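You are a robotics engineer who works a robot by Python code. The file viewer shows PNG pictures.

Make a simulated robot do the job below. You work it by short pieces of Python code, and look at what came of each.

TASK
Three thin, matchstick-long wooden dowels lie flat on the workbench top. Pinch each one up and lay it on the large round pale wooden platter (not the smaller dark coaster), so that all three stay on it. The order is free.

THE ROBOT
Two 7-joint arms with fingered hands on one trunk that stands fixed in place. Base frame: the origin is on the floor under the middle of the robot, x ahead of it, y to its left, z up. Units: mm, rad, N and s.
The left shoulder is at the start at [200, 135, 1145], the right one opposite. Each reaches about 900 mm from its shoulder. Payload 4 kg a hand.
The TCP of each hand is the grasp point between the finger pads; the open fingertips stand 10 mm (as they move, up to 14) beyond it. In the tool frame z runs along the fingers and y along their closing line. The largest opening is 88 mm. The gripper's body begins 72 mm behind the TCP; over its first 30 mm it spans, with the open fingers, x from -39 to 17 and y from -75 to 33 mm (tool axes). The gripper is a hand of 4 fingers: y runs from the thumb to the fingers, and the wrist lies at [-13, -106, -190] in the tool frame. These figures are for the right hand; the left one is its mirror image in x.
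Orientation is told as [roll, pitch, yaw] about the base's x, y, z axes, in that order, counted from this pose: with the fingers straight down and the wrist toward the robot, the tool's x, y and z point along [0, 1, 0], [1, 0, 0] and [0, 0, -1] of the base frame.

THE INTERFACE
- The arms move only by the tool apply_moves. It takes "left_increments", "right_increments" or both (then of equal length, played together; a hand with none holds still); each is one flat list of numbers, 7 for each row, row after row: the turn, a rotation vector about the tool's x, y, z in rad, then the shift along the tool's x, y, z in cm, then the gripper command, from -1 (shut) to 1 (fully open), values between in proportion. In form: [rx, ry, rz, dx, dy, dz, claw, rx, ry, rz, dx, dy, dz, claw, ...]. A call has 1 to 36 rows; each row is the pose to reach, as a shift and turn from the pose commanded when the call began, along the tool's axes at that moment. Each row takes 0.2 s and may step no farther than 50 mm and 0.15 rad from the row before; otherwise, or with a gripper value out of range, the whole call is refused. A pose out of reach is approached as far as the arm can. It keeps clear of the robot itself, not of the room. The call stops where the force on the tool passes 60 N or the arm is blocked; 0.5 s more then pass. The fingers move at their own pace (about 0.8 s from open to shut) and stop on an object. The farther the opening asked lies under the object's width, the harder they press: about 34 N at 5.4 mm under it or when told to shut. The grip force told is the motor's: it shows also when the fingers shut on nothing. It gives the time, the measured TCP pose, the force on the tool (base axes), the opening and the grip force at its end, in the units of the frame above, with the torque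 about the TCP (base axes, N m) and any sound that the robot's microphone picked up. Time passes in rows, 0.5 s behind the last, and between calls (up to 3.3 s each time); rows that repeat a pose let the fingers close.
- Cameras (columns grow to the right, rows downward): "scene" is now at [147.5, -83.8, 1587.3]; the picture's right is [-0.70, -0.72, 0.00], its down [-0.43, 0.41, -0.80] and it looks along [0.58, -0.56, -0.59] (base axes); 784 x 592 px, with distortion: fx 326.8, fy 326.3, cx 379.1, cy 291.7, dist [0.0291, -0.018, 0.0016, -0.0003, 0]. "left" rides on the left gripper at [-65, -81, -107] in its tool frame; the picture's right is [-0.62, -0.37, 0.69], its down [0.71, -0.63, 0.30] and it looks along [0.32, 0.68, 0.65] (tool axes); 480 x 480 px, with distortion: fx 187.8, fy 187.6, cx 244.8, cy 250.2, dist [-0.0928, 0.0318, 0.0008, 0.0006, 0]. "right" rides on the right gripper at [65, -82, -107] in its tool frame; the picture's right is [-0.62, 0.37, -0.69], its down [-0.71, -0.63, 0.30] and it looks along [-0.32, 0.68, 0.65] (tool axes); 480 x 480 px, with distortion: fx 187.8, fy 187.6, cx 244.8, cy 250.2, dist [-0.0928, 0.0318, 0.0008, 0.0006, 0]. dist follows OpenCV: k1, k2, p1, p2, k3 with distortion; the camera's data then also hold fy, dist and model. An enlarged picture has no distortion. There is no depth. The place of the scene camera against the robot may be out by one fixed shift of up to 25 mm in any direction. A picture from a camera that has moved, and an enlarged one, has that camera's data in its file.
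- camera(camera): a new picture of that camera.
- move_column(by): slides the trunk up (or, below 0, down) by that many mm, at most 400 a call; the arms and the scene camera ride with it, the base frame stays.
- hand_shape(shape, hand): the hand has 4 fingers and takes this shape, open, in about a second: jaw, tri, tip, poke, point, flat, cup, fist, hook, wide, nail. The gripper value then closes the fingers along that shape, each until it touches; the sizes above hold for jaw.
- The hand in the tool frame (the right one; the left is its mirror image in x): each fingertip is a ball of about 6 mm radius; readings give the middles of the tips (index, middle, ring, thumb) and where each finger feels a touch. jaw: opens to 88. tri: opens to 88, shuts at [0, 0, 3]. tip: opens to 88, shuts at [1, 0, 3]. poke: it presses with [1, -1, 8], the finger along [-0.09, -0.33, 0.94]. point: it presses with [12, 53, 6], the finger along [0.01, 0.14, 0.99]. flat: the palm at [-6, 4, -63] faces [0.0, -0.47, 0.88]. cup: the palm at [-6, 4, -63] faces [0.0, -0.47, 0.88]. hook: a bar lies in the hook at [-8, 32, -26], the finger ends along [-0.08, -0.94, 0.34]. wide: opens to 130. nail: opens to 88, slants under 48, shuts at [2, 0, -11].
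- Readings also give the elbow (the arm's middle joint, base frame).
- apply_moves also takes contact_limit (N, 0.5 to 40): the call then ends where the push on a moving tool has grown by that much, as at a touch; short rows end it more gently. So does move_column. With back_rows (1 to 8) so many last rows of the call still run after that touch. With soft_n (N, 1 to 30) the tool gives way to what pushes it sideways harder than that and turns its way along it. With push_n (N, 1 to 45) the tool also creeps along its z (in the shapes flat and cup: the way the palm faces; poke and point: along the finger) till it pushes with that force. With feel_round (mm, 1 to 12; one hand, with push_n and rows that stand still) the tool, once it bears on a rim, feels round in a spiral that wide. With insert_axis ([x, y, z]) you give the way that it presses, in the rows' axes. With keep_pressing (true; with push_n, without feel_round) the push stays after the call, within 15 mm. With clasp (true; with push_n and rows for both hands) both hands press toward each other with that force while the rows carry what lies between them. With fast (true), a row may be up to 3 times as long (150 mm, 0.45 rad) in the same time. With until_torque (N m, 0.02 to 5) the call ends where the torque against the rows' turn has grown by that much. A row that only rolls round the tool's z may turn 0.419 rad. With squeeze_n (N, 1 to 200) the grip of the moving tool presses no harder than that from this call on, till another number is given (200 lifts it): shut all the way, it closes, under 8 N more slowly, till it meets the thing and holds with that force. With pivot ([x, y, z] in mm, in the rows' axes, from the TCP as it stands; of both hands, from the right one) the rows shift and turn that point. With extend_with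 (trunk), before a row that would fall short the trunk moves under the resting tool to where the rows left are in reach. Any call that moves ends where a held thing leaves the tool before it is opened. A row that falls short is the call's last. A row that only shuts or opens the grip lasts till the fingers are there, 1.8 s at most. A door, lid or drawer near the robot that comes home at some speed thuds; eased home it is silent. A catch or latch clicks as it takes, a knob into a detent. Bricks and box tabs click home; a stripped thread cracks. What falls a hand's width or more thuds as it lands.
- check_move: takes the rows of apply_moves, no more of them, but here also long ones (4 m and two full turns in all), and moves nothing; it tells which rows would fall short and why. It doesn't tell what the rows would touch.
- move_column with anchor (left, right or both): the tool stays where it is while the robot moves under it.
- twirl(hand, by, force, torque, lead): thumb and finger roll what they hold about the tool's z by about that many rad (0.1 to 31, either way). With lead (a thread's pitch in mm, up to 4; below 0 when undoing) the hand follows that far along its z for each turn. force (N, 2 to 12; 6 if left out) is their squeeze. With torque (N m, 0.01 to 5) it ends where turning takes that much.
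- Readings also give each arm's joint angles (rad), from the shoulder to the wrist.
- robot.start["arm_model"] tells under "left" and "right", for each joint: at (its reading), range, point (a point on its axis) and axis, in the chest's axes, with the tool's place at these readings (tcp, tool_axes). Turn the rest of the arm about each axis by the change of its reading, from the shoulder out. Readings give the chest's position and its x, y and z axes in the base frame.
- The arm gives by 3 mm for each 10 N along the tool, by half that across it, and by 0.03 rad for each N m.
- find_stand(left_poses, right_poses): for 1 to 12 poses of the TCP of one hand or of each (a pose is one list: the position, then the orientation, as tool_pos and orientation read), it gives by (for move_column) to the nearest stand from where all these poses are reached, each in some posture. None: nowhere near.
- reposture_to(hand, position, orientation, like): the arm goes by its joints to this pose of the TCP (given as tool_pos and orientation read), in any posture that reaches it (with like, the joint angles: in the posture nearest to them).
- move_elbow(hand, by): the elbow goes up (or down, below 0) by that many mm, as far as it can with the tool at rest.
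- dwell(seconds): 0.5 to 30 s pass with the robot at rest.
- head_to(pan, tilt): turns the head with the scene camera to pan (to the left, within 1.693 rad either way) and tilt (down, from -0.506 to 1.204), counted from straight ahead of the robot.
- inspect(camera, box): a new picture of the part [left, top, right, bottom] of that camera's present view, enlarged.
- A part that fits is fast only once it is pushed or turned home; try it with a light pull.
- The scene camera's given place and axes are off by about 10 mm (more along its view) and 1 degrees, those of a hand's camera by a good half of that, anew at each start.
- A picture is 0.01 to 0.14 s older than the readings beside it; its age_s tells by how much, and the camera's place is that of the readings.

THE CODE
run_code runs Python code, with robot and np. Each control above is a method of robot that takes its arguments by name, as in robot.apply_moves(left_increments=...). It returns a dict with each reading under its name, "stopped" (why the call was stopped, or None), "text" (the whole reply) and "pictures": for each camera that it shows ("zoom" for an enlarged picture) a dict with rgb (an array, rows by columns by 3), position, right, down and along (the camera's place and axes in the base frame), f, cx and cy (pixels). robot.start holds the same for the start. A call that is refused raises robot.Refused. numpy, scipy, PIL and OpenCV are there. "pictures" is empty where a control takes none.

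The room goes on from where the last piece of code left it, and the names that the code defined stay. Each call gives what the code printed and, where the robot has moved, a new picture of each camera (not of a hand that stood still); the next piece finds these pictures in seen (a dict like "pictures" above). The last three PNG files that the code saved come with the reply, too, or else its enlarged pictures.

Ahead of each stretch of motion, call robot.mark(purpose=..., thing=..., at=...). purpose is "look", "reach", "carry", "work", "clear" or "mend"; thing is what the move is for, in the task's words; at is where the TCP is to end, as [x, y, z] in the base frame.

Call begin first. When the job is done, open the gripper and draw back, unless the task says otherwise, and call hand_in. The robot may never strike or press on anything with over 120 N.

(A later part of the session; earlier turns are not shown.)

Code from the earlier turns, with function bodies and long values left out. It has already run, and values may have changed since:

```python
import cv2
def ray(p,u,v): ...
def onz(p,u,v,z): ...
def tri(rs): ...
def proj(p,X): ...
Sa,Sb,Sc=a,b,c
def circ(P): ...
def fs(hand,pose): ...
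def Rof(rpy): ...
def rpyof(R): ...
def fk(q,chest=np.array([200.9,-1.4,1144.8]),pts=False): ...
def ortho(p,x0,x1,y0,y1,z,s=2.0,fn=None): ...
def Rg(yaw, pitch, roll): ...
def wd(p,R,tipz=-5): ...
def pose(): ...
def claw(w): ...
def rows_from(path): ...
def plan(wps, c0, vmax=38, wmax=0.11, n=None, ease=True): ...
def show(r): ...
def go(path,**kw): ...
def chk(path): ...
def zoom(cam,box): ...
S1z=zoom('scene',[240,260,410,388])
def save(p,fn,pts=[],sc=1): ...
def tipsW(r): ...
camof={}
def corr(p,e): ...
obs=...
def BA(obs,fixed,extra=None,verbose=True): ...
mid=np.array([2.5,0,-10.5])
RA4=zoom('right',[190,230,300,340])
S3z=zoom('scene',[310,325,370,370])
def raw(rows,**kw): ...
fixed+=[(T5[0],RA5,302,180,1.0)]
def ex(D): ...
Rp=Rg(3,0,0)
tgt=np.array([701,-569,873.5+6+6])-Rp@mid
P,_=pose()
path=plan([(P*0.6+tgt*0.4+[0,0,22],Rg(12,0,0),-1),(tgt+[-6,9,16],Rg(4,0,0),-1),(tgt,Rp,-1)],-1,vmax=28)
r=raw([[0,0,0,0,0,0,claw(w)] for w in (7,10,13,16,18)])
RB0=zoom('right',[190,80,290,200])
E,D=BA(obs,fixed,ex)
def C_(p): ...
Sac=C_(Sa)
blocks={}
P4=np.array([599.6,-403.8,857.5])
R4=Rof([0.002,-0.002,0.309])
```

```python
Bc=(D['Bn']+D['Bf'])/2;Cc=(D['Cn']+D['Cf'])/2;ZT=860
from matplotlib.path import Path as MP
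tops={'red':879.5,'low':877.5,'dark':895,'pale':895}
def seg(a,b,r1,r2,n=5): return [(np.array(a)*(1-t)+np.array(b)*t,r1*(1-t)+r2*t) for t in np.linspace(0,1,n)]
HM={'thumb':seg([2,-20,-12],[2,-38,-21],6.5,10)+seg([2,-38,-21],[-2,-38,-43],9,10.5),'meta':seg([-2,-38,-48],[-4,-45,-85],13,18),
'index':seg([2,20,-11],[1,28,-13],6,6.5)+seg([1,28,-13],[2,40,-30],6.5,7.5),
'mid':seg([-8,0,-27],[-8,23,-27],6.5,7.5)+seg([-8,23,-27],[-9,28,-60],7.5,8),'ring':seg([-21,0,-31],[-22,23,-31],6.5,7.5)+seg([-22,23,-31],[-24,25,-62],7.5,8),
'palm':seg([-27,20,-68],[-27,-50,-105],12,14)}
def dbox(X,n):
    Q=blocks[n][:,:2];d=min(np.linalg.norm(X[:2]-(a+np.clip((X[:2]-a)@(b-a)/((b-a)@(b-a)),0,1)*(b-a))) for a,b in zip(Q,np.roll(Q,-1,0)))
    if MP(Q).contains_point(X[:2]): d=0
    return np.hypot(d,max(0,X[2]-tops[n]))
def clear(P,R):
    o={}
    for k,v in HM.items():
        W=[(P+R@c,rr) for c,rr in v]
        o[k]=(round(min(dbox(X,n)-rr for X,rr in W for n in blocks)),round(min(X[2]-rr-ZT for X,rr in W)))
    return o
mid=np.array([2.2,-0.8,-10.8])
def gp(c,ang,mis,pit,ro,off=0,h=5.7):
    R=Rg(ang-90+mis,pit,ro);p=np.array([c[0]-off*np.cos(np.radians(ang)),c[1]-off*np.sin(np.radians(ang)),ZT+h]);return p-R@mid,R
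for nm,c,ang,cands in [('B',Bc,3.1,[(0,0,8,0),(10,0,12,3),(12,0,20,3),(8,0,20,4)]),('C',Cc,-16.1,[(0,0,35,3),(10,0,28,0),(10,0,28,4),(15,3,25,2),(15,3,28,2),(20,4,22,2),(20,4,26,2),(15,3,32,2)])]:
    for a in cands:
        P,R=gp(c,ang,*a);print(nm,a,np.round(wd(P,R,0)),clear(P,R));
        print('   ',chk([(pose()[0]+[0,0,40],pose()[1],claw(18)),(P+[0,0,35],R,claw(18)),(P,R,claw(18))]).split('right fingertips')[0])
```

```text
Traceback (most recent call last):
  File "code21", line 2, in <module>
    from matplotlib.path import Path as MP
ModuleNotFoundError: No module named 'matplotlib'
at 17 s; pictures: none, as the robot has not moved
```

```python
tops={'red':879.5,'low':877.5,'dark':895,'pale':895}
def seg(a,b,r1,r2,n=5): return [(np.array(a)*(1-t)+np.array(b)*t,r1*(1-t)+r2*t) for t in np.linspace(0,1,n)]
HM={'thumb':seg([2,-20,-12],[2,-38,-21],6.5,10)+seg([2,-38,-21],[-2,-38,-43],9,10.5),'meta':seg([-2,-38,-48],[-4,-45,-85],13,18),
'index':seg([2,20,-11],[1,28,-13],6,6.5)+seg([1,28,-13],[2,40,-30],6.5,7.5),
'mid':seg([-8,0,-27],[-8,23,-27],6.5,7.5)+seg([-8,23,-27],[-9,28,-60],7.5,8),'ring':seg([-21,0,-31],[-22,23,-31],6.5,7.5)+seg([-22,23,-31],[-24,25,-62],7.5,8),
'palm':seg([-27,20,-68],[-27,-50,-105],12,14)}
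def dbox(X,n):
    d=max(0,-cv2.pointPolygonTest(blocks[n][:,:2].astype(np.float32),(float(X[0]),float(X[1])),True))
    return np.hypot(d,max(0,X[2]-tops[n]))
def clear(P,R):
    o={}
    for k,v in HM.items():
        W=[(P+R@c,rr) for c,rr in v]
        o[k]=(round(min(dbox(X,n)-rr for X,rr in W for n in blocks)),round(min(X[2]-rr-ZT for X,rr in W)))
    return o
mid=np.array([2.2,-0.8,-10.8])
def gp(c,ang,mis,pit,ro,off=0,h=5.7):
    R=Rg(ang-90+mis,pit,ro);p=np.array([c[0]-off*np.cos(np.radians(ang)),c[1]-off*np.sin(np.radians(ang)),ZT+h]);return p-R@mid,R
for nm,c,ang,cands in [('B',Bc,3.1,[(0,0,8,0),(10,0,12,3),(12,0,20,3),(8,0,20,4)]),('C',Cc,-16.1,[(0,0,35,3),(10,0,28,0),(10,0,28,4),(15,3,25,2),(15,3,28,2),(20,4,22,2),(20,4,26,2),(15,3,32,2)])]:
    for a in cands:
        P,R=gp(c,ang,*a);print(nm,a,np.round(wd(P,R,0)),clear(P,R));
        print('   ',chk([(pose()[0]+[0,0,40],pose()[1],claw(18)),(P+[0,0,35],R,claw(18)),(P,R,claw(18))]).split('right fingertips')[0])
```

```text
B (0, 0, 8, 0) [ 645. 1041.] {'thumb': (2, 0), 'meta': (14, 29), 'index': (64, 0), 'mid': (45, 13), 'ring': (50, 15), 'palm': (61, 46)}
    every row is in reach

B (10, 0, 12, 3) [ 622. 1038.] {'thumb': (8, 0), 'meta': (21, 28), 'index': (63, 0), 'mid': (48, 12), 'ring': (56, 13), 'palm': (64, 44)}
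    every row is in reach

B (12, 0, 20, 3) [ 603. 1029.] {'thumb': (11, 0), 'meta': (25, 26), 'index': (63, 0), 'mid': (50, 10), 'ring': (58, 9), 'palm': (63, 37)}
    every row is in reach

B (8, 0, 20, 4) [ 604. 1029.] {'thumb': (9, 0), 'meta': (23, 26), 'index': (63, 0), 'mid': (49, 10), 'ring': (57, 9), 'palm': (60, 37)}
    every row is in reach

C (0, 0, 35, 3) [ 675. 1004.] {'thumb': (9, 0), 'meta': (8, 21), 'index': (53, 0), 'mid': (28, 6), 'ring': (16, 1), 'palm': (14, 24)}
    every row is in reach

C (10, 0, 28, 0) [ 679. 1017.] {'thumb': (11, 0), 'meta': (10, 24), 'index': (58, 0), 'mid': (33, 8), 'ring': (22, 5), 'palm': (26, 30)}
    every row is in reach

C (10, 0, 28, 4) [ 675. 1017.] {'thumb': (8, 0), 'meta': (8, 24), 'index': (55, 0), 'mid': (29, 8), 'ring': (19, 5), 'palm': (24, 30)}
    every row is in reach

C (15, 3, 25, 2) [ 675. 1016.] {'thumb': (7, -1), 'meta': (8, 23), 'index': (58, 1), 'mid': (32, 10), 'ring': (22, 8), 'palm': (29, 34)}
    every row is in reach

C (15, 3, 28, 2) [ 668. 1011.] {'thumb': (6, -1), 'meta': (6, 22), 'index': (58, 1), 'mid': (32, 9), 'ring': (22, 6), 'palm': (26, 32)}
    every row is in reach

C (20, 4, 22, 2) [ 675. 1018.] {'thumb': (6, -1), 'meta': (8, 23), 'index': (59, 1), 'mid': (33, 10), 'ring': (24, 9), 'palm': (34, 37)}
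    every row is in reach

C (20, 4, 26, 2) [ 665. 1012.] {'thumb': (4, -1), 'meta': (6, 22), 'index': (59, 1), 'mid': (33, 9), 'ring': (24, 7), 'palm': (29, 34)}
    every row is in reach

C (15, 3, 32, 2) [ 658. 1004.] {'thumb': (4, -1), 'meta': (4, 20), 'index': (58, 1), 'mid': (31, 8), 'ring': (22, 4), 'palm': (21, 28)}
    every row is in reach
at 17 s; pictures: scene
```

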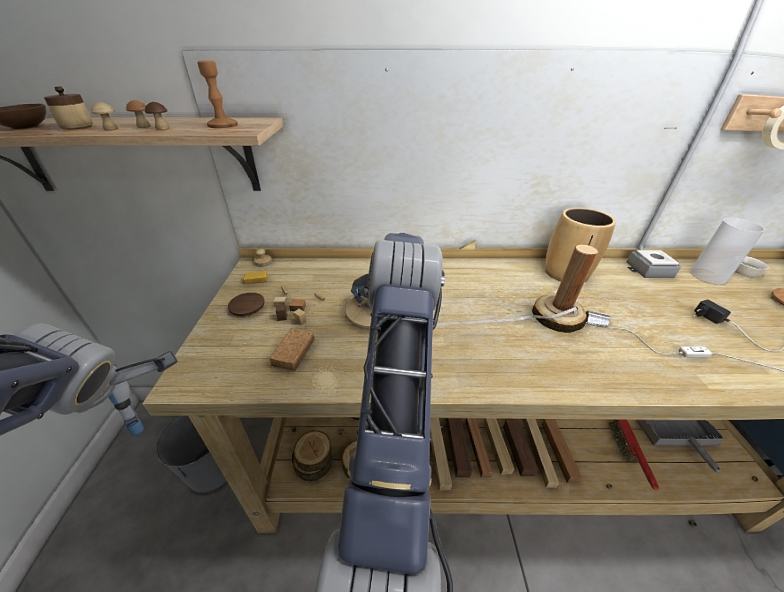

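```python
PB,RB=gp(Bc,3.1,10,0,18,3)
print(clear(PB,RB))
P,R=pose()
robot.mark(purpose='reach',thing='middle dowel',at=[float(x) for x in PB+[0,0,24]])
path=plan([(P+[0,0,18],R,claw(18)),(P+[10,5,36],Rg(-8,0,2),claw(18)),(PB+[-14,-8,42],Rg(-68,0,16),claw(18)),(PB+[0,0,24],RB,claw(18))],claw(18),vmax=22,wmax=0.13)
t=chk(path);print(len(path),t)
if t.startswith('every row'):
    r=go(path);rB1=r
    RB1=zoom('right',[170,230,300,360]);SB1=zoom('scene',[280,262,360,322])
```

```text
{'thumb': (9, 0), 'meta': (23, 27), 'index': (63, 0), 'mid': (49, 10), 'ring': (57, 10), 'palm': (62, 39)}
18 every row is in reach
right fingertips at the last pose, as now bent (base frame): [[832.0, -519.0, 890.0], [809.0, -508.0, 922.0], [794.0, -510.0, 923.0], [825.0, -490.0, 891.0]]
{'stopped': None, 'time_s': 21.3, 'right_tool_pos': [830.9, -505.1, 878.5], 'right_orientation': [0.313, 0.0, -1.341], 'right_wrist_force': [0.0, -0.6, -0.7], 'right_moment': [0.02, -0.03, 0.01], 'right_gripper_width': 18.6, 'right_finger_force': 0.1, 'right_shape': 'nail', 'right_fingertips': [[1.3, 14.9, -9.3], [-7.2, -3.1, -39.2], [-20.3, -6.2, -46.9], [2.1, -15.2, -12.0]], 'right_joint angles': [0.087, 1.124, -0.836, 1.173, 0.775, 0.463, 0.55], 'right_elbow': [529.8, -193.3, 1155.4], 'chest position': [202.1, 0.0, 1025.5]}
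["right joints allow a turn about the tool's z of: [0.698, -1.92]"]
at 21 s; pictures: scene, right, 086_zoom.png, 087_zoom.png
```

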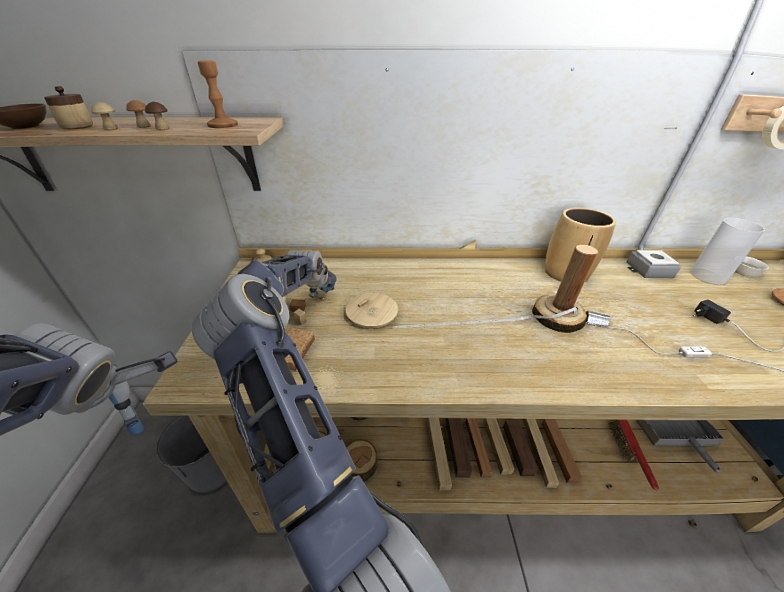

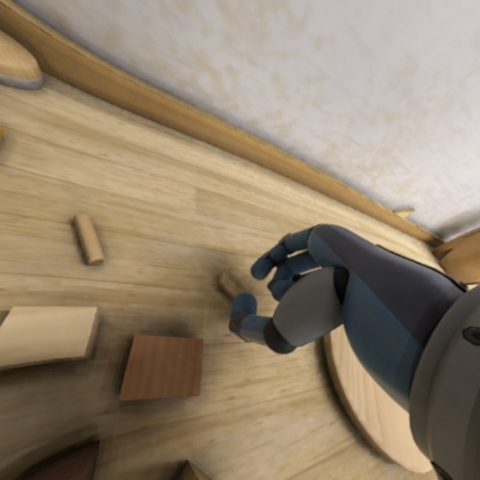

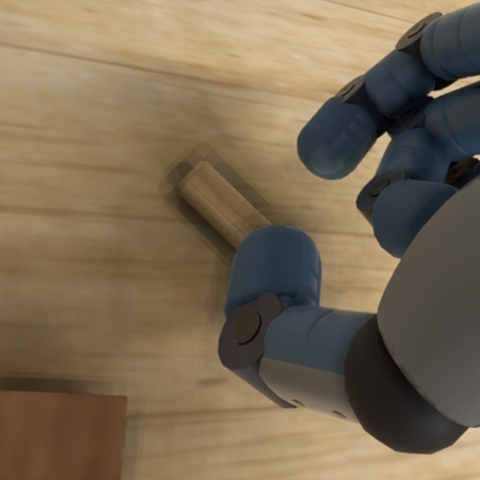

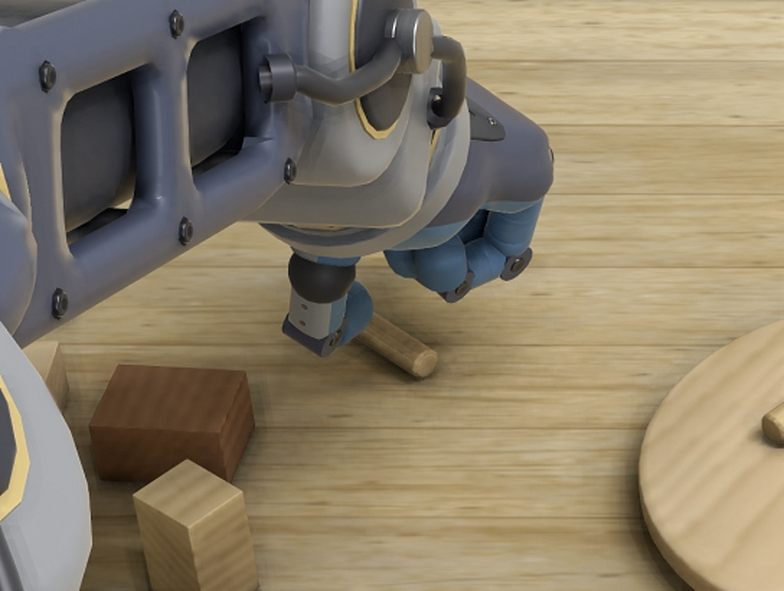

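```python
RC0=zoom('right',[50,195,130,275]);RK=zoom('right',[0,280,220,480]);SP1=zoom('scene',[335,283,410,339])
for p in [RB1,RC0,RK]: camof[id(p)]=1
for p in [SB1,SP1]: camof[id(p)]=0
q=C_(RB1)
print('far end',onz(q,194,175,863.8),'axis',onz(q,252,232,863.8))
print('scene near end',onz(C_(SB1),424,364,863.8))
T=tipsW(rB1);print(T,[proj(q,t) for t in T],proj(C_(SB1),T[3]))
print([proj(C_(RC0),D[k]) for k in ['Cn','Cf']])
```

```text
far end [ 852.03236386 -506.06327128  863.8       ] axis [ 832.93062635 -506.91559952  863.8       ]
scene near end [ 813.82110249 -507.00258765  863.8       ]
[[ 832.709909   -519.97886392  887.74843976]
 [ 811.7708286  -506.39116873  913.57845043]
 [ 796.62020483 -506.75164165  916.87066227]
 [ 825.78536394 -490.68610698  890.56358926]] [array([333.83059881, 159.07977724]), array([454.86419602, 226.70425445]), array([529.58757295, 282.49757625]), array([291.42119143, 266.74528528])] [346.21025944 299.08893206]
[array([272.87074293, 387.7046454 ]), array([181.52179839, 139.2548463 ])]
at 21 s; pictures: 089_zoom.png, 090_zoom.png, 091_zoom.png
```

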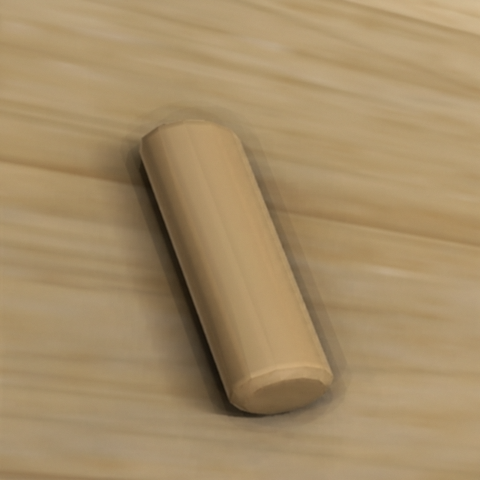

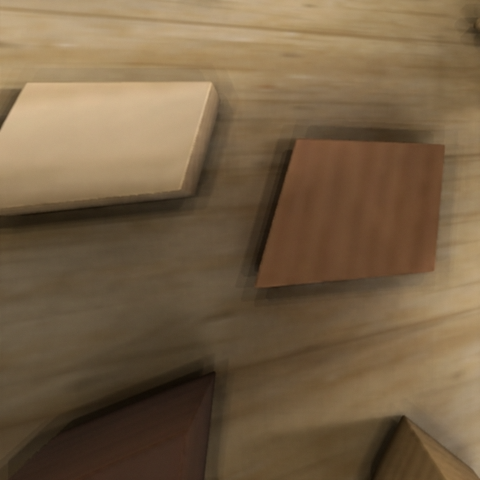

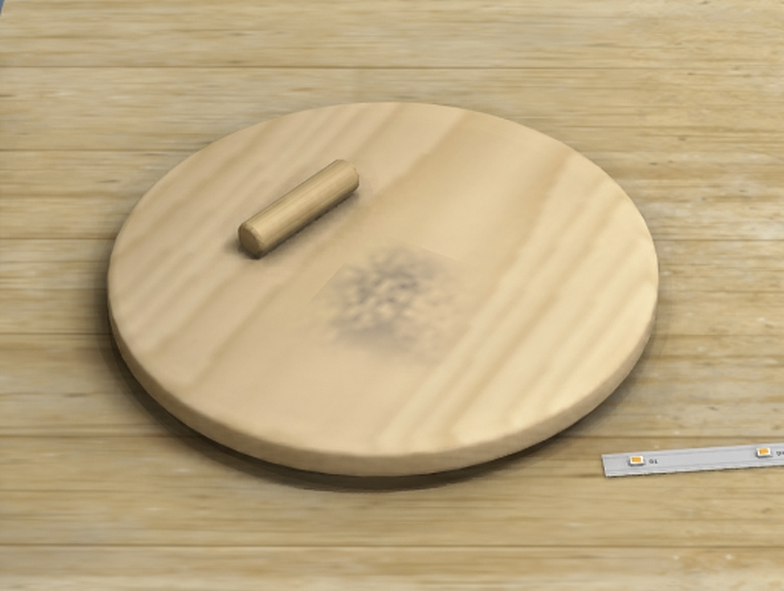

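```python
P,R=pose()
tg=P+[-0.5,-1.5,-19]
robot.mark(purpose='reach',thing='middle dowel',at=[float(x) for x in tg+[0,0,-3]])
r=go(plan([(tg,R,claw(18))],claw(18),n=4))
r=raw([[0,0,0,0,0,0,claw(18)]]*5,push_n=3)
print(tipsW(r));rB2=r
RB2=zoom('right',[190,230,300,340]);SB2=zoom('scene',[290,275,350,320])
```

```text
{'stopped': None, 'time_s': 22.4, 'right_tool_pos': [831.2, -505.8, 860.1], 'right_orientation': [0.313, 0.0, -1.341], 'right_wrist_force': [0.9, 0.9, -0.2], 'right_moment': [-0.03, 0.03, -0.02], 'right_gripper_width': 18.6, 'right_finger_force': 0.1, 'right_shape': 'nail', 'right_fingertips': [[1.3, 14.9, -9.3], [-7.2, -3.1, -39.2], [-20.3, -6.2, -46.9], [2.1, -15.2, -12.0]], 'right_joint angles': [0.096, 1.145, -0.812, 1.18, 0.784, 0.428, 0.541], 'right_elbow': [535.4, -190.7, 1149.6], 'chest position': [202.1, 0.0, 1025.5]}
["right joints allow a turn about the tool's z of: [0.698, -1.92]"]
{'stopped': None, 'time_s': 23.8, 'right_tool_pos': [832.2, -506.1, 854.8], 'right_orientation': [0.313, 0.0, -1.339], 'right_wrist_force': [-0.3, 0.2, 3.4], 'right_mean force': [-0.23, 0.1, 0.65], 'right_moment': [0.0, -0.01, 0.0], 'right_gripper_width': 19.1, 'right_finger_force': 0.1, 'right_shape': 'nail', 'right_fingertips': [[2.1, 15.4, -11.6], [-7.2, -3.1, -39.2], [-20.3, -6.2, -46.9], [2.1, -15.2, -12.0]], 'right_touch': [[-1.6, 10.7, -6.6], None, None, [-1.8, -14.8, -5.8]], 'right_joint angles': [0.099, 1.157, -0.81, 1.171, 0.785, 0.422, 0.545], 'right_elbow': [536.7, -198.0, 1145.2], 'chest position': [202.0, 0.0, 1025.6]}
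["right joints allow a turn about the tool's z of: [0.698, -1.92]"]
[[ 834.20603911 -521.44968293  866.48302362]
 [ 813.07344919 -507.42942447  889.87845043]
 [ 797.92357667 -507.82019789  893.17066227]
 [ 827.0565464  -491.69636507  866.86358926]]
at 24 s; pictures: scene, right, 094_zoom.png, 095_zoom.png
```

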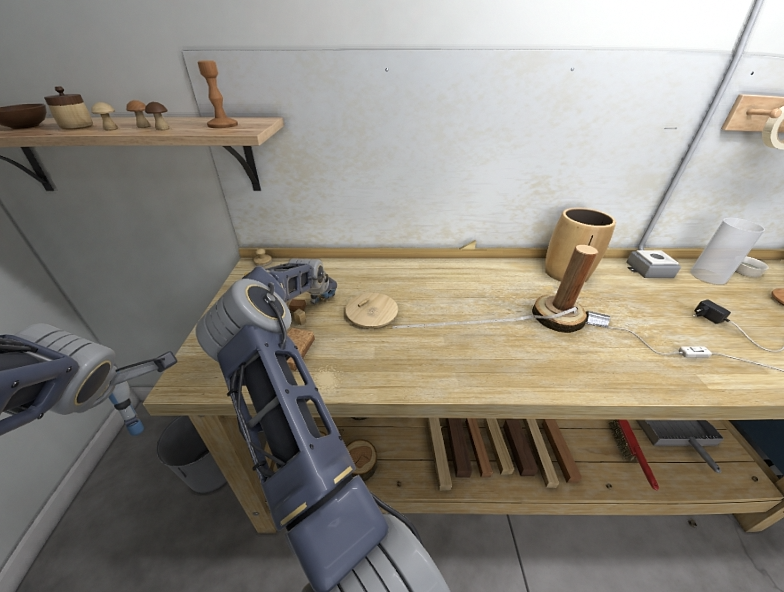

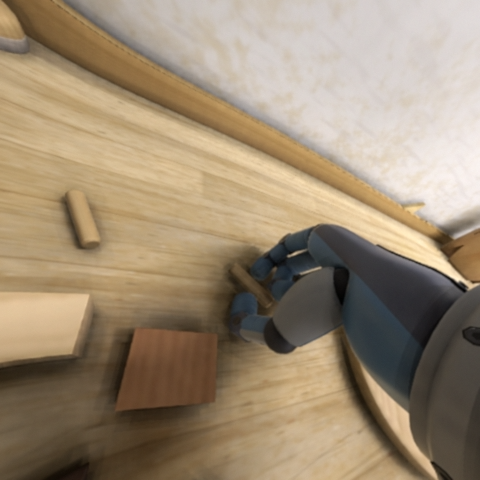

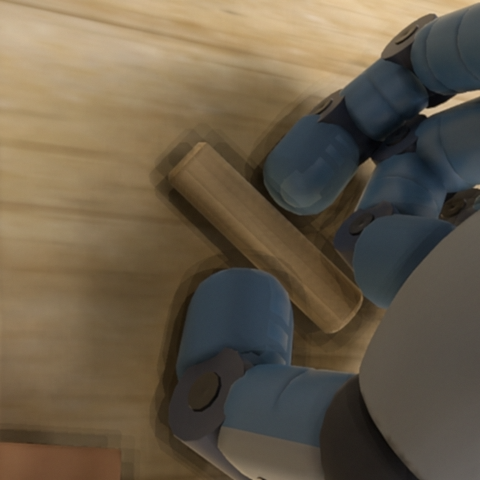

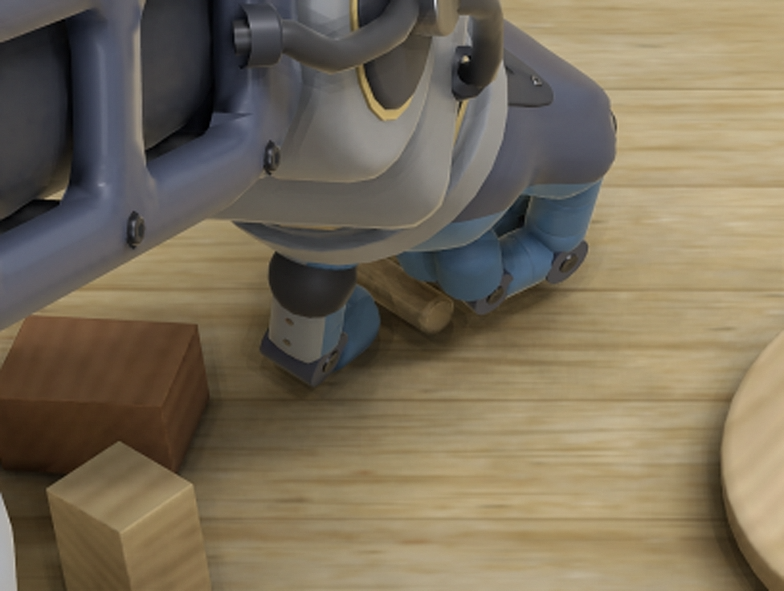

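```python
r=raw([[0,0,0,0,0,0,-1]]*4,push_n=3,squeeze_n=5)
RB3=zoom('right',[190,230,300,340]);rB3=r
if r['right_gripper_width']>3:
    robot.mark(purpose='carry',thing='middle dowel',at=[656,-596,871])
    P,R=pose()
    r=go([(P+[0,0,8*i],R,-1) for i in range(1,6)])
    RB4=zoom('right',[190,230,300,340]);SB4=zoom('scene',[290,262,350,307]);rB4=r
```

```text
{'stopped': None, 'time_s': 25.1, 'right_tool_pos': [831.5, -506.4, 853.8], 'right_orientation': [0.313, 0.002, -1.339], 'right_wrist_force': [0.7, 0.4, 2.7], 'right_mean force': [-0.25, 0.42, 2.34], 'right_moment': [0.03, 0.02, -0.02], 'right_gripper_width': 7.7, 'right_finger_force': 5.2, 'right_shape': 'nail', 'right_fingertips': [[2.9, 7.2, -11.2], [-7.4, -3.8, -43.3], [-21.3, -5.9, -49.6], [1.8, -11.7, -13.1]], 'right_touch': [[1.4, 4.6, -10.1], None, None, [0.5, -9.1, -9.2]], 'right_joint angles': [0.098, 1.159, -0.81, 1.169, 0.785, 0.424, 0.546], 'right_elbow': [536.7, -198.0, 1145.2], 'chest position': [202.0, 0.0, 1025.5]}
["right joints allow a turn about the tool's z of: [0.698, -1.92]"]
{'stopped': None, 'time_s': 26.6, 'right_tool_pos': [831.5, -504.6, 894.3], 'right_orientation': [0.313, 0.0, -1.339], 'right_wrist_force': [-0.2, -0.5, 0.5], 'right_moment': [-0.02, 0.0, 0.03], 'right_gripper_width': 4.9, 'right_finger_force': 3.6, 'right_shape': 'nail', 'right_fingertips': [[3.4, 6.5, -9.4], [-7.5, -3.2, -46.2], [-21.2, -4.6, -52.5], [2.5, -10.9, -12.4]], 'right_touch': [[2.5, 2.6, -9.5], None, None, [1.8, -6.3, -11.0]], 'right_joint angles': [0.086, 1.105, -0.846, 1.161, 0.754, 0.49, 0.564], 'right_elbow': [532.2, -192.6, 1166.3], 'chest position': [202.0, 0.0, 1025.5]}
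["right joints allow a turn about the tool's z of: [0.698, -1.92]"]
at 27 s; pictures: scene, right, 098_zoom.png, 100_zoom.png, 101_zoom.png
```

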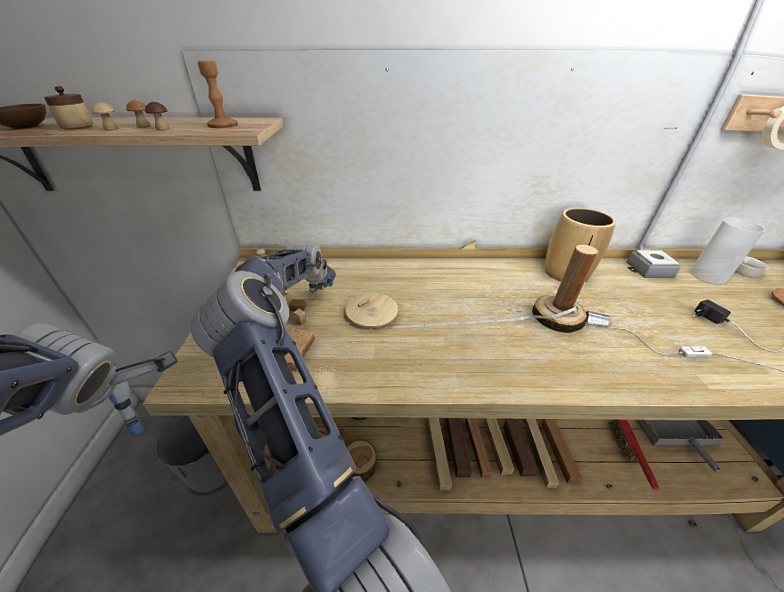

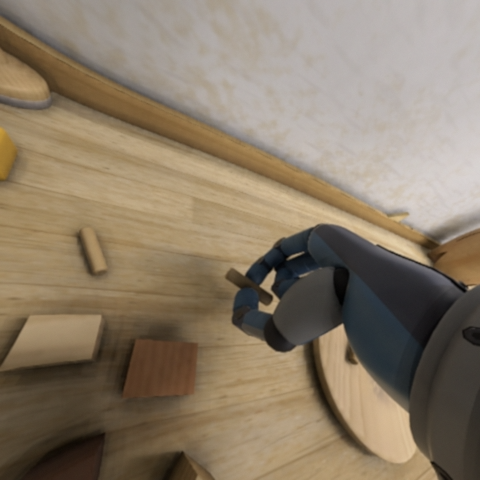

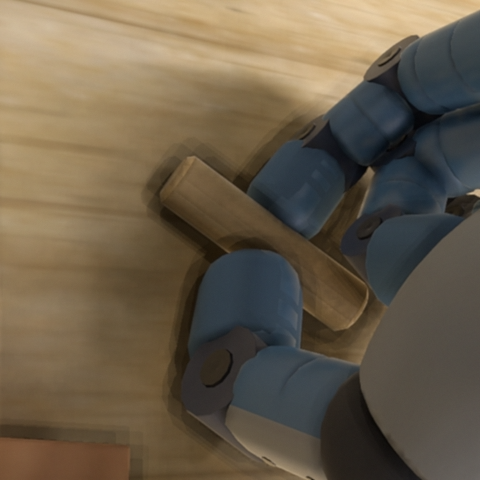

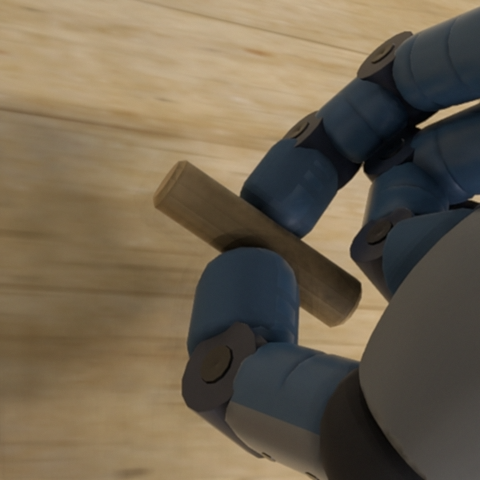

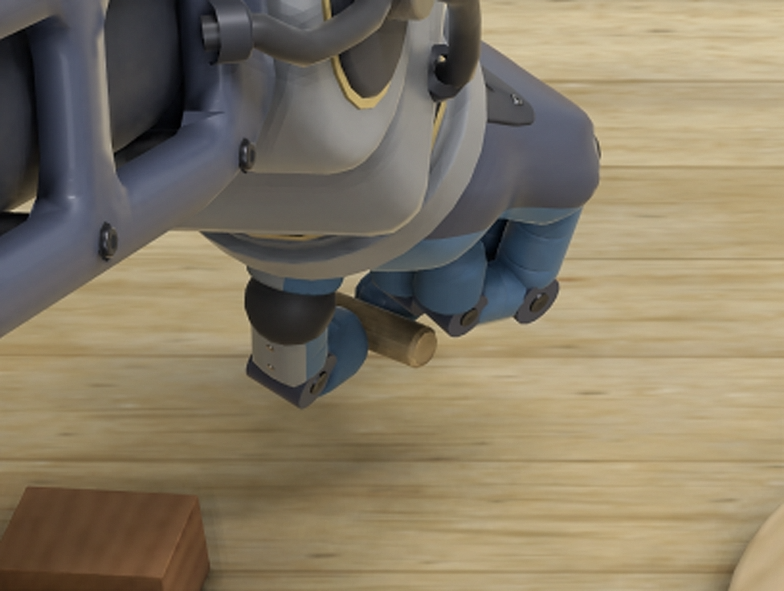

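```python
camof[id(RB4)]=1;camof[id(SB4)]=0;camof[id(RB3)]=1
P,R=pose()
Xn,e=tri([ray(C_(RB4),346,304),ray(C_(SB4),423,346)]);print(Xn,e,R.T@(Xn-P))
o,d=ray(C_(RB4),172,184)
ts=np.linspace(100,180,801);Xs=o+ts[:,None]*d;m=tipsW(rB4)[[0,3]].mean(0);print(m)
for t,X in zip(ts,Xs):
    if abs(np.linalg.norm(X-Xn)-38.5)<0.03: print(X.round(1),(R.T@(X-P)).round(1))
q=C_(SP1)
Pp=np.array([onz(q,u,v,876) for u,v in [(109,280),(385,102),(659,280),(385,457),(190,158),(580,157),(170,388),(600,388)]]);print(circ(Pp))
print('A',onz(q,250,240,880),onz(q,348,174,880))
```

```text
[ 814.96366136 -509.31477795  901.3557363 ] [0.1, 0.1] [-14.17005642   0.78985277 -12.00202795]
[ 830.45970732 -502.58509442  905.57876086]
[ 851.7 -498.1  903.9] [23.1 -1.7 -2.6]
[ 851.7 -498.1  903.9] [23.1 -1.7 -2.6]
[ 851.7 -498.2  903.8] [23.  -1.6 -2.5]
[ 852.1 -506.7  891.8] [17.9  6.8  8.4]
[ 852.2 -506.8  891.7] [17.9  6.8  8.5]
[ 852.2 -506.8  891.6] [17.8  6.9  8.6]
(array([ 669.24766004, -569.40318735]), np.float64(73.98350601027599), array([ 1.05205686e-01,  1.03275634e+00, -1.95559234e-01,  6.94801311e-01,
        5.90644506e-04, -1.09727629e+00, -1.02449112e+00,  4.56529627e-01]))
A [ 700.02821824 -548.41663774  880.        ] [ 702.67466626 -587.09602033  880.        ]
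at 27 s; pictures: none, as the robot has not moved
```

```python
Rp=Rg(-80,0,16)
tgt=np.array([659,-598,876+6+5])-Rp@mid
robot.mark(purpose='carry',thing='middle dowel',at=[float(tgt[0]),float(tgt[1]),871.0])
P,R=pose()
path=plan([(P*0.5+tgt*0.5+[0,0,22],Rg(-78,0,17),-1),(tgt+[10,5,18],Rp,-1),(tgt,Rp,-1)],-1,vmax=28)
t=chk(path);print(len(path),t,tgt)
if t.startswith('every row'):
    r=go(path)
    P,R=pose()
    r=go([(P+[0,0,-1.5*i],R,-1) for i in range(1,9)],contact_limit=1.5)
    print(tipsW(r))
    RB5=zoom('right',[190,230,300,340]);SB5=zoom('scene',[335,283,410,339])
```

```text
11 every row is in reach
right fingertips at the last pose, as now bent (base frame): [[662.0, -607.0, 885.0], [641.0, -600.0, 917.0], [626.0, -601.0, 919.0], [658.0, -589.0, 887.0]] [ 659.9879289  -598.63814277  876.0119715 ]
{'stopped': None, 'time_s': 29.3, 'right_tool_pos': [658.8, -601.5, 875.1], 'right_orientation': [0.278, 0.005, -1.394], 'right_wrist_force': [-0.1, -0.1, -0.1], 'right_moment': [-0.03, 0.01, -0.01], 'right_gripper_width': 4.8, 'right_finger_force': 2.9, 'right_shape': 'nail', 'right_fingertips': [[3.4, 6.5, -9.4], [-7.5, -3.2, -46.2], [-21.2, -4.6, -52.5], [2.5, -10.9, -12.4]], 'right_touch': [[2.7, 2.9, -10.4], None, None, [1.3, -6.0, -10.9]], 'right_joint angles': [0.475, 0.827, -0.463, 1.585, 0.787, 0.157, 0.063], 'right_elbow': [448.3, -282.3, 1242.4], 'chest position': [201.9, -0.1, 1025.5]}
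["right joints allow a turn about the tool's z of: [1.571, -2.443]"]
{'stopped': "stopped in row 4 (right hand): the force on the tool changed by as much as was asked; the commanded pose now lies on the row's line, as far along as the tool got", 'time_s': 30.5, 'right_tool_pos': [662.1, -599.9, 872.4], 'right_orientation': [0.278, 0.005, -1.394], 'right_wrist_force': [-0.8, 0.2, 1.2], 'right_moment': [0.01, 0.01, 0.01], 'right_gripper_width': 4.9, 'right_finger_force': 3.1, 'right_shape': 'nail', 'right_fingertips': [[3.4, 6.5, -9.4], [-7.5, -3.2, -46.2], [-21.2, -4.6, -52.5], [2.5, -10.9, -12.4]], 'right_touch': [[2.7, 2.7, -8.7], None, None, [2.2, -5.7, -10.3]], 'right_joint angles': [0.478, 0.833, -0.456, 1.585, 0.789, 0.15, 0.061], 'right_elbow': [453.3, -281.7, 1243.7], 'chest position': [201.9, -0.1, 1025.5]}
["right joints allow a turn about the tool's z of: [1.571, -2.443]", "stopped in row 4 (right hand): the force on the tool changed by as much as was asked; the commanded pose now lies on the row's line, as far along as the tool got"]
[[ 663.93099266 -606.2263645   882.33954617]
 [ 641.99366302 -600.45679527  914.78343063]
 [ 627.07883069 -601.71102756  917.08878919]
 [ 659.21067444 -589.40780081  885.06434183]]
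at 31 s; pictures: scene, right, 106_zoom.png, 107_zoom.png
```

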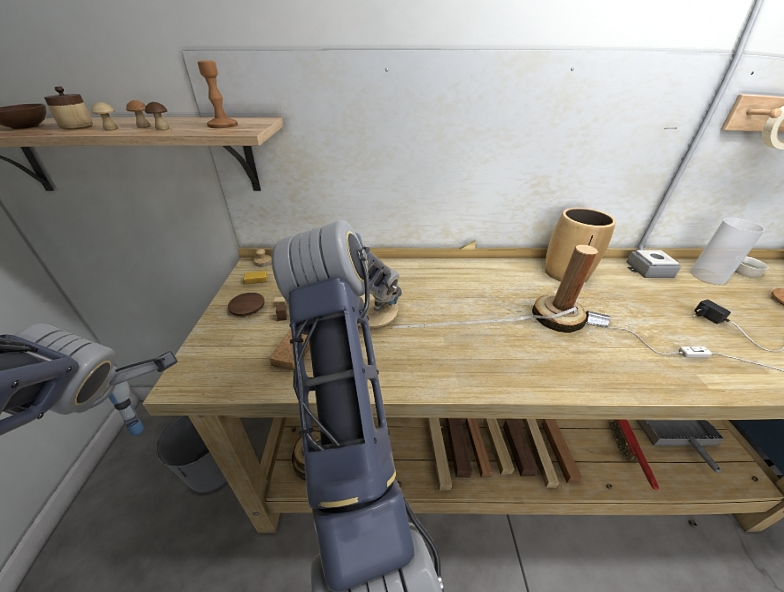

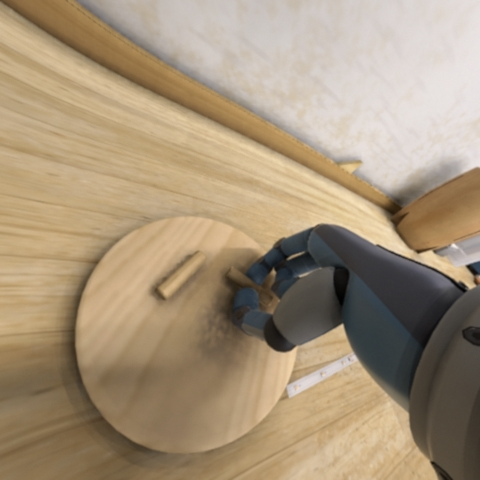

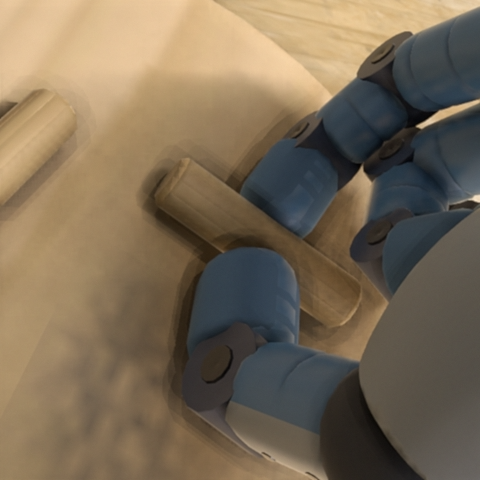

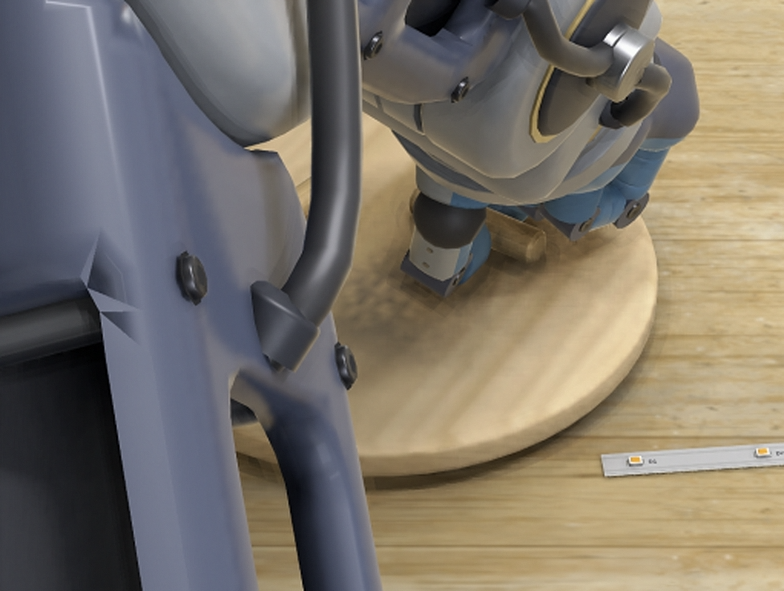

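```python
robot.mark(purpose='clear',thing='middle dowel',at=[662,-600,900])
r=raw([[0,0,0,0,0,0,claw(w)] for w in (6,9,12,15,18)])
RB6=zoom('right',[190,230,300,340])
q=C_(RC0);Cn=onz(q,282,392,863.8);Cf=onz(q,190,140,863.8);print(Cn,Cf)
q=C_(RK)
print('low',[onz(q,u,v,877.5).round(1) for u,v in [(25,83),(212,82),(184,190)]],'red',[onz(q,u,v,879.5).round(1) for u,v in [(296,140),(445,145),(434,270),(257,287)]])
print(tri([ray(q,212,82),ray(Sac,197,298)]),tri([ray(q,184,190),ray(Sac,182,355)]),tri([ray(q,25,83),ray(Sac,86,299)]))
```

```text
{'stopped': None, 'time_s': 32.4, 'right_tool_pos': [662.2, -599.8, 872.4], 'right_orientation': [0.278, 0.005, -1.394], 'right_wrist_force': [-0.2, 0.1, 0.4], 'right_mean force': [-0.02, 0.09, 0.36], 'right_moment': [-0.05, -0.02, 0.04], 'right_gripper_width': 18.3, 'right_finger_force': 0.2, 'right_shape': 'nail', 'right_fingertips': [[2.3, 15.0, -10.7], [-7.4, -3.0, -40.4], [-21.1, -6.4, -47.4], [2.1, -15.4, -11.8]], 'right_touch': [[-2.0, 12.2, -5.4], None, None, None], 'right_joint angles': [0.478, 0.833, -0.456, 1.585, 0.789, 0.15, 0.061], 'right_elbow': [453.3, -281.7, 1243.7], 'chest position': [201.9, -0.1, 1025.5]}
["right joints allow a turn about the tool's z of: [1.571, -2.443]"]
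[ 915.99186758 -443.61011975  863.8       ] [ 952.97479328 -454.38057649  863.8       ]
low [array([ 906.6, -404.4,  877.5]), array([ 885.3, -427.3,  877.5]), array([ 867.9, -411.9,  877.5])] red [array([ 860.5, -432. ,  879.5]), array([ 831.6, -457.1,  879.5]), array([ 813.3, -435.5,  879.5]), array([ 841.8, -411. ,  879.5])]
(array([ 885.71935824, -427.13800294,  876.73993543]), [0.3, 0.3]) (array([ 868.24292063, -411.40861265,  876.86628632]), [0.5, 0.5]) (array([ 907.04503432, -404.18976156,  877.06729085]), [0.3, 0.3])
at 32 s; pictures: scene, right, 110_zoom.png
```

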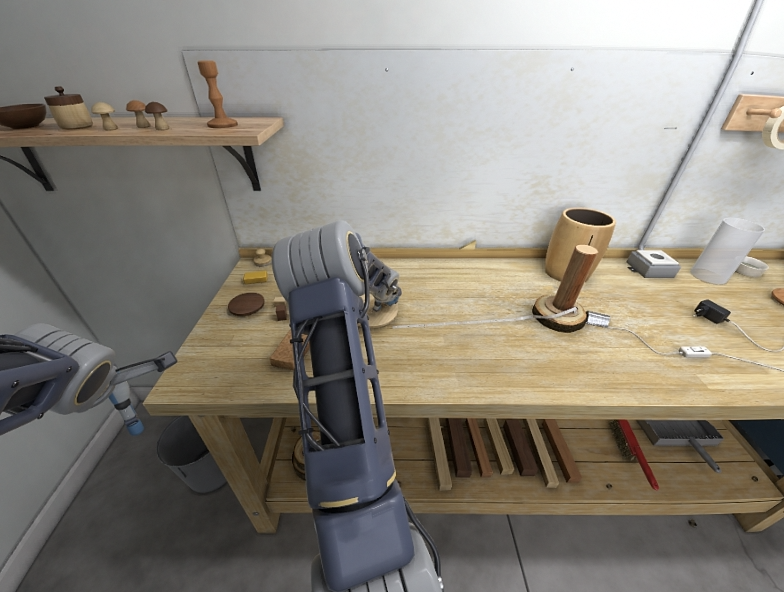

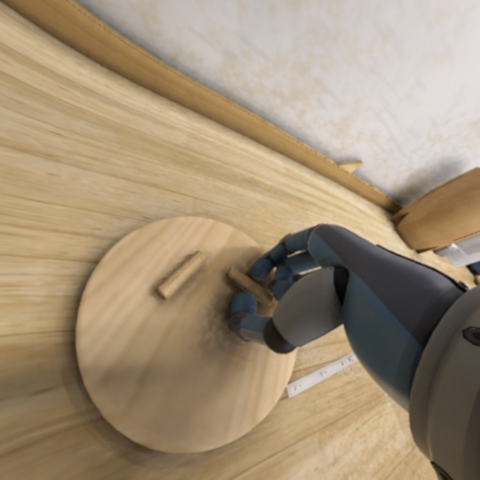

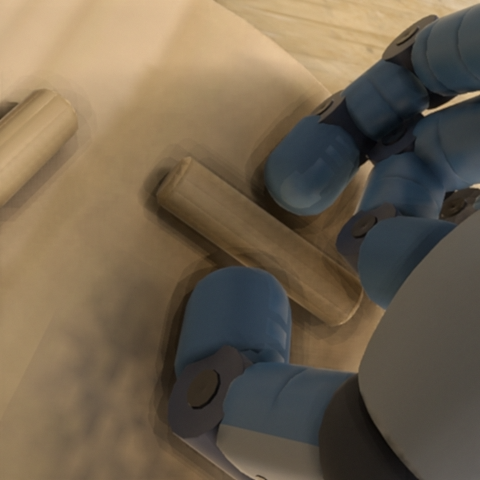

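```python
Cc=(Cn+Cf)/2
PCg,RCg=gp(Cc,-16.2,12,0,27,2)
print(PCg,wd(PCg,RCg,0),clear(PCg,RCg))
P,R=pose()
path=plan([(P+[0,0,18],R,claw(18)),(P+[16,8,38],Rg(-81,0,17),claw(18)),(PCg+[-30,-20,48],Rg(-92,0,26),claw(18)),(PCg+[0,0,22],RCg,claw(18))],claw(18),vmax=28,wmax=0.13)
print([min(v[0] for v in clear(p,R_).values()) for p,R_,c in path])
t=chk(path+[(PCg+[0,0,-2],RCg,claw(18))]);print(len(path),t)
if t.startswith('every row'):
    robot.mark(purpose='reach',thing='far dowel',at=[float(x) for x in PCg+[0,0,22]])
    r=go(path);rC1=r
    RC1=zoom('right',[170,230,300,360]);SC1=zoom('scene',[255,255,335,315])
    camof[id(RC1)]=1;camof[id(SC1)]=0
    print(tipsW(r))
```

```text
[ 935.43913237 -449.45074894  855.07835044] (np.float64(676.0609194281486), np.float64(1018.4677135385144)) {'thumb': (9, 0), 'meta': (9, 24), 'index': (57, 0), 'mid': (31, 8), 'ring': (21, 5), 'palm': (26, 31)}
[178, 179, 171, 154, 136, 117, 100, 85, 63, 46, 39, 39, 40, 37, 33, 26, 22, 22]
18 every row is in reach
right fingertips at the last pose, as now bent (base frame): [[930.0, -465.0, 864.0], [910.0, -445.0, 886.0], [895.0, -441.0, 885.0], [932.0, -435.0, 865.0]]
{'stopped': None, 'time_s': 36.5, 'right_tool_pos': [933.6, -450.1, 877.4], 'right_orientation': [0.478, -0.001, -1.645], 'right_wrist_force': [0.5, -0.9, 1.1], 'right_moment': [-0.03, 0.01, 0.0], 'right_gripper_width': 18.6, 'right_finger_force': 0.1, 'right_shape': 'nail', 'right_fingertips': [[1.7, 15.1, -9.4], [-7.3, -3.8, -40.1], [-21.1, -6.4, -47.4], [1.3, -15.8, -11.5]], 'right_joint angles': [0.063, 1.428, -1.127, 0.569, 0.616, 0.817, 1.459], 'right_elbow': [556.0, -188.0, 1060.1], 'chest position': [202.1, 0.0, 1025.3]}
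["right joints allow a turn about the tool's z of: [0.0, -2.094]"]
[[ 929.67439338 -464.94067585  886.54351972]
 [ 909.02474039 -444.43025079  909.64361269]
 [ 893.64918067 -440.67992182  909.77474574]
 [ 930.64776675 -434.02610065  888.19324227]]
at 36 s; pictures: scene, right, 114_zoom.png, 115_zoom.png
```

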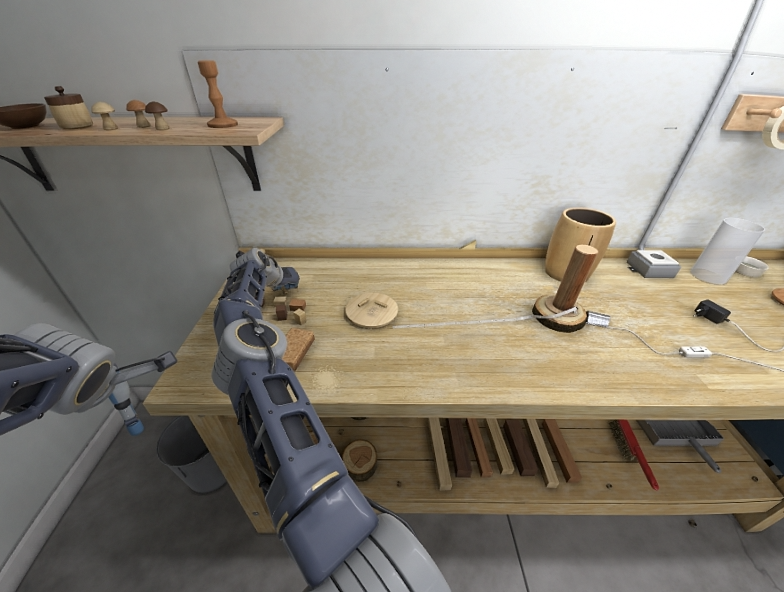

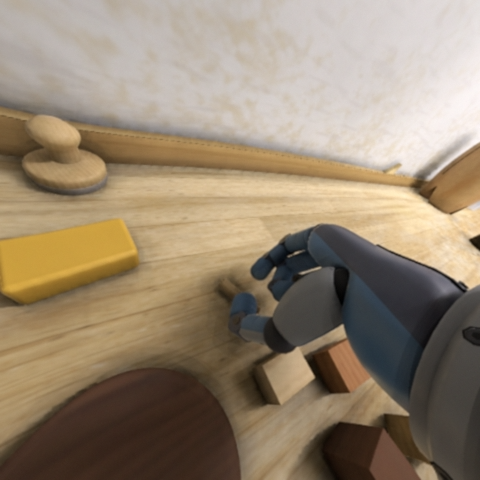

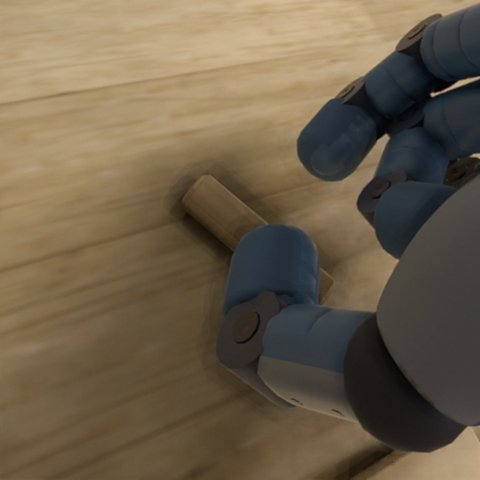

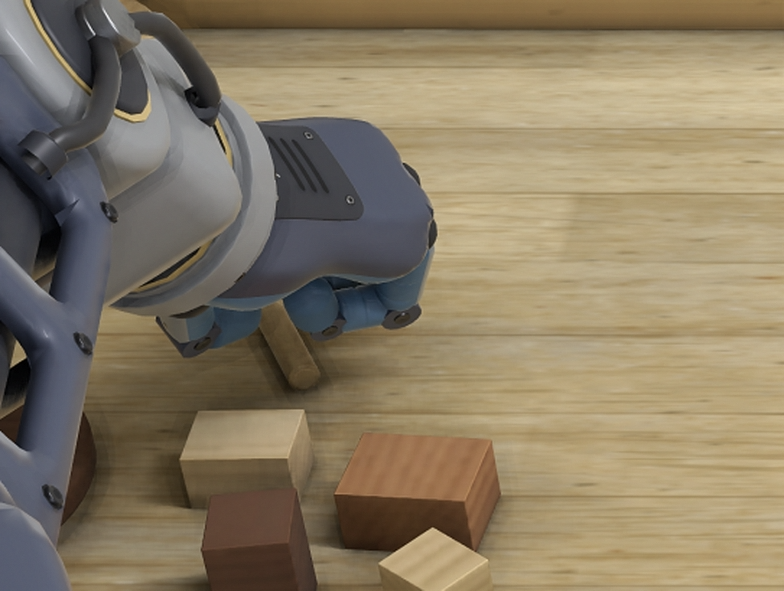

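```python
q=C_(RC1);P,R=pose()
print('far',onz(q,195,189,863.8),'mid',onz(q,252,238,863.8),'near',onz(q,325,290,863.8))
T=tipsW(rC1);print([proj(q,t) for t in T[[0,3]]])
# ring knuckle hinges, from two scene views of the hand, in the tool frame
def toolray(p,u,v,r):
    o,d=ray(C_(p),u,v);P_=np.array(r['right_tool_pos']);R_=Rof(r['right_orientation']);return R_.T@(o-P_),R_.T@d
camof[id(SB2)]=0
for n,a,b in [('ringDIP',(331,330),(495,298)),('ringPIP',(402,319),(569,264)),('thIP',(202,344),(330,366))]:
    print(n,tri([toolray(SC1,*a,rC1),toolray(SB2,*b,rB2)]))
```

```text
far [ 953.69383998 -455.25907226  863.8       ] mid [ 936.81206795 -450.37398097  863.8       ] near [ 916.7381492  -446.76948859  863.8       ]
[array([333.93359234, 154.89391079]), array([291.79783313, 270.1936958 ])]
ringDIP (array([-28.20699886,  -2.48249025, -31.07106451]), [0.2, 0.2])
ringPIP (array([-33.0178412 ,  18.74181236, -29.73593857]), [0.1, 0.1])
thIP (array([ -8.88834867, -33.58228288, -16.47417698]), [0.5, 0.5])
at 36 s; pictures: none, as the robot has not moved
```

```python
Rn=Rg(-92.3,0,25.5)
tg=np.array([930.8,-449.2,868.8])-Rn@np.array([1.6,-0.3,-10.5])
print(tg,wd(tg,Rn,0),clear(tg+[0,0,-3],Rn))
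path=plan([(tg,Rn,claw(18))],claw(18),n=5)
t=chk(path+[(tg+Rn@[0,0,7],Rn,claw(18))]);print(t)
if t.startswith('every row'):
    robot.mark(purpose='reach',thing='far dowel',at=[float(x) for x in tg+[1,0,-3]])
    r=go(path)
    r=raw([[0,0,0,0,0,0,claw(18)]]*5,push_n=3)
    print(tipsW(r));rC2=r
    RC2=zoom('right',[190,230,330,370]);SC2=zoom('scene',[260,265,320,310])
```

```text
[ 933.8617123  -449.62321295  858.63403676] (np.float64(676.1542602074526), np.float64(1024.5285965273988)) {'thumb': (8, 1), 'meta': (10, 25), 'index': (57, 0), 'mid': (31, 9), 'ring': (21, 7), 'palm': (29, 33)}
every row is in reach
right fingertips at the last pose, as now bent (base frame): [[935.0, -465.0, 862.0], [914.0, -446.0, 885.0], [899.0, -442.0, 885.0], [935.0, -434.0, 864.0]]
{'stopped': None, 'time_s': 37.8, 'right_tool_pos': [935.6, -449.7, 859.2], 'right_orientation': [0.441, 0.0, -1.614], 'right_wrist_force': [-0.2, -0.7, 0.4], 'right_moment': [-0.03, 0.01, -0.03], 'right_gripper_width': 18.6, 'right_finger_force': 0.0, 'right_shape': 'nail', 'right_fingertips': [[1.7, 15.1, -9.4], [-7.3, -3.8, -40.1], [-21.1, -6.4, -47.4], [1.3, -15.8, -11.5]], 'right_joint angles': [0.096, 1.463, -1.115, 0.497, 0.606, 0.84, 1.443], 'right_elbow': [555.7, -203.6, 1045.6], 'chest position': [202.1, 0.0, 1025.3]}
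["right joints allow a turn about the tool's z of: [0.0, -2.094]"]
{'stopped': None, 'time_s': 39.1, 'right_tool_pos': [937.3, -450.0, 855.5], 'right_orientation': [0.441, -0.002, -1.614], 'right_wrist_force': [-1.4, 0.2, 3.9], 'right_mean force': [-0.11, -0.02, 1.29], 'right_moment': [0.02, -0.02, 0.0], 'right_gripper_width': 18.2, 'right_finger_force': 0.0, 'right_shape': 'nail', 'right_fingertips': [[1.8, 15.0, -10.9], [-7.3, -3.8, -40.1], [-21.1, -6.4, -47.4], [2.3, -15.4, -12.5]], 'right_touch': [[-2.0, 11.0, -4.8], None, None, [-2.0, -15.6, -5.2]], 'right_joint angles': [0.115, 1.48, -1.122, 0.447, 0.6, 0.86, 1.466], 'right_elbow': [555.2, -210.1, 1042.3], 'chest position': [202.0, 0.1, 1025.4]}
["right joints allow a turn about the tool's z of: [0.0, -1.92]"]
[[ 933.63107402 -464.83409951  866.15544339]
 [ 913.77109891 -445.11293365  888.63981587]
 [ 898.30235757 -441.84036429  889.34574168]
 [ 934.71362552 -434.44924215  867.75498255]]
at 39 s; pictures: scene, right, 120_zoom.png, 121_zoom.png
```

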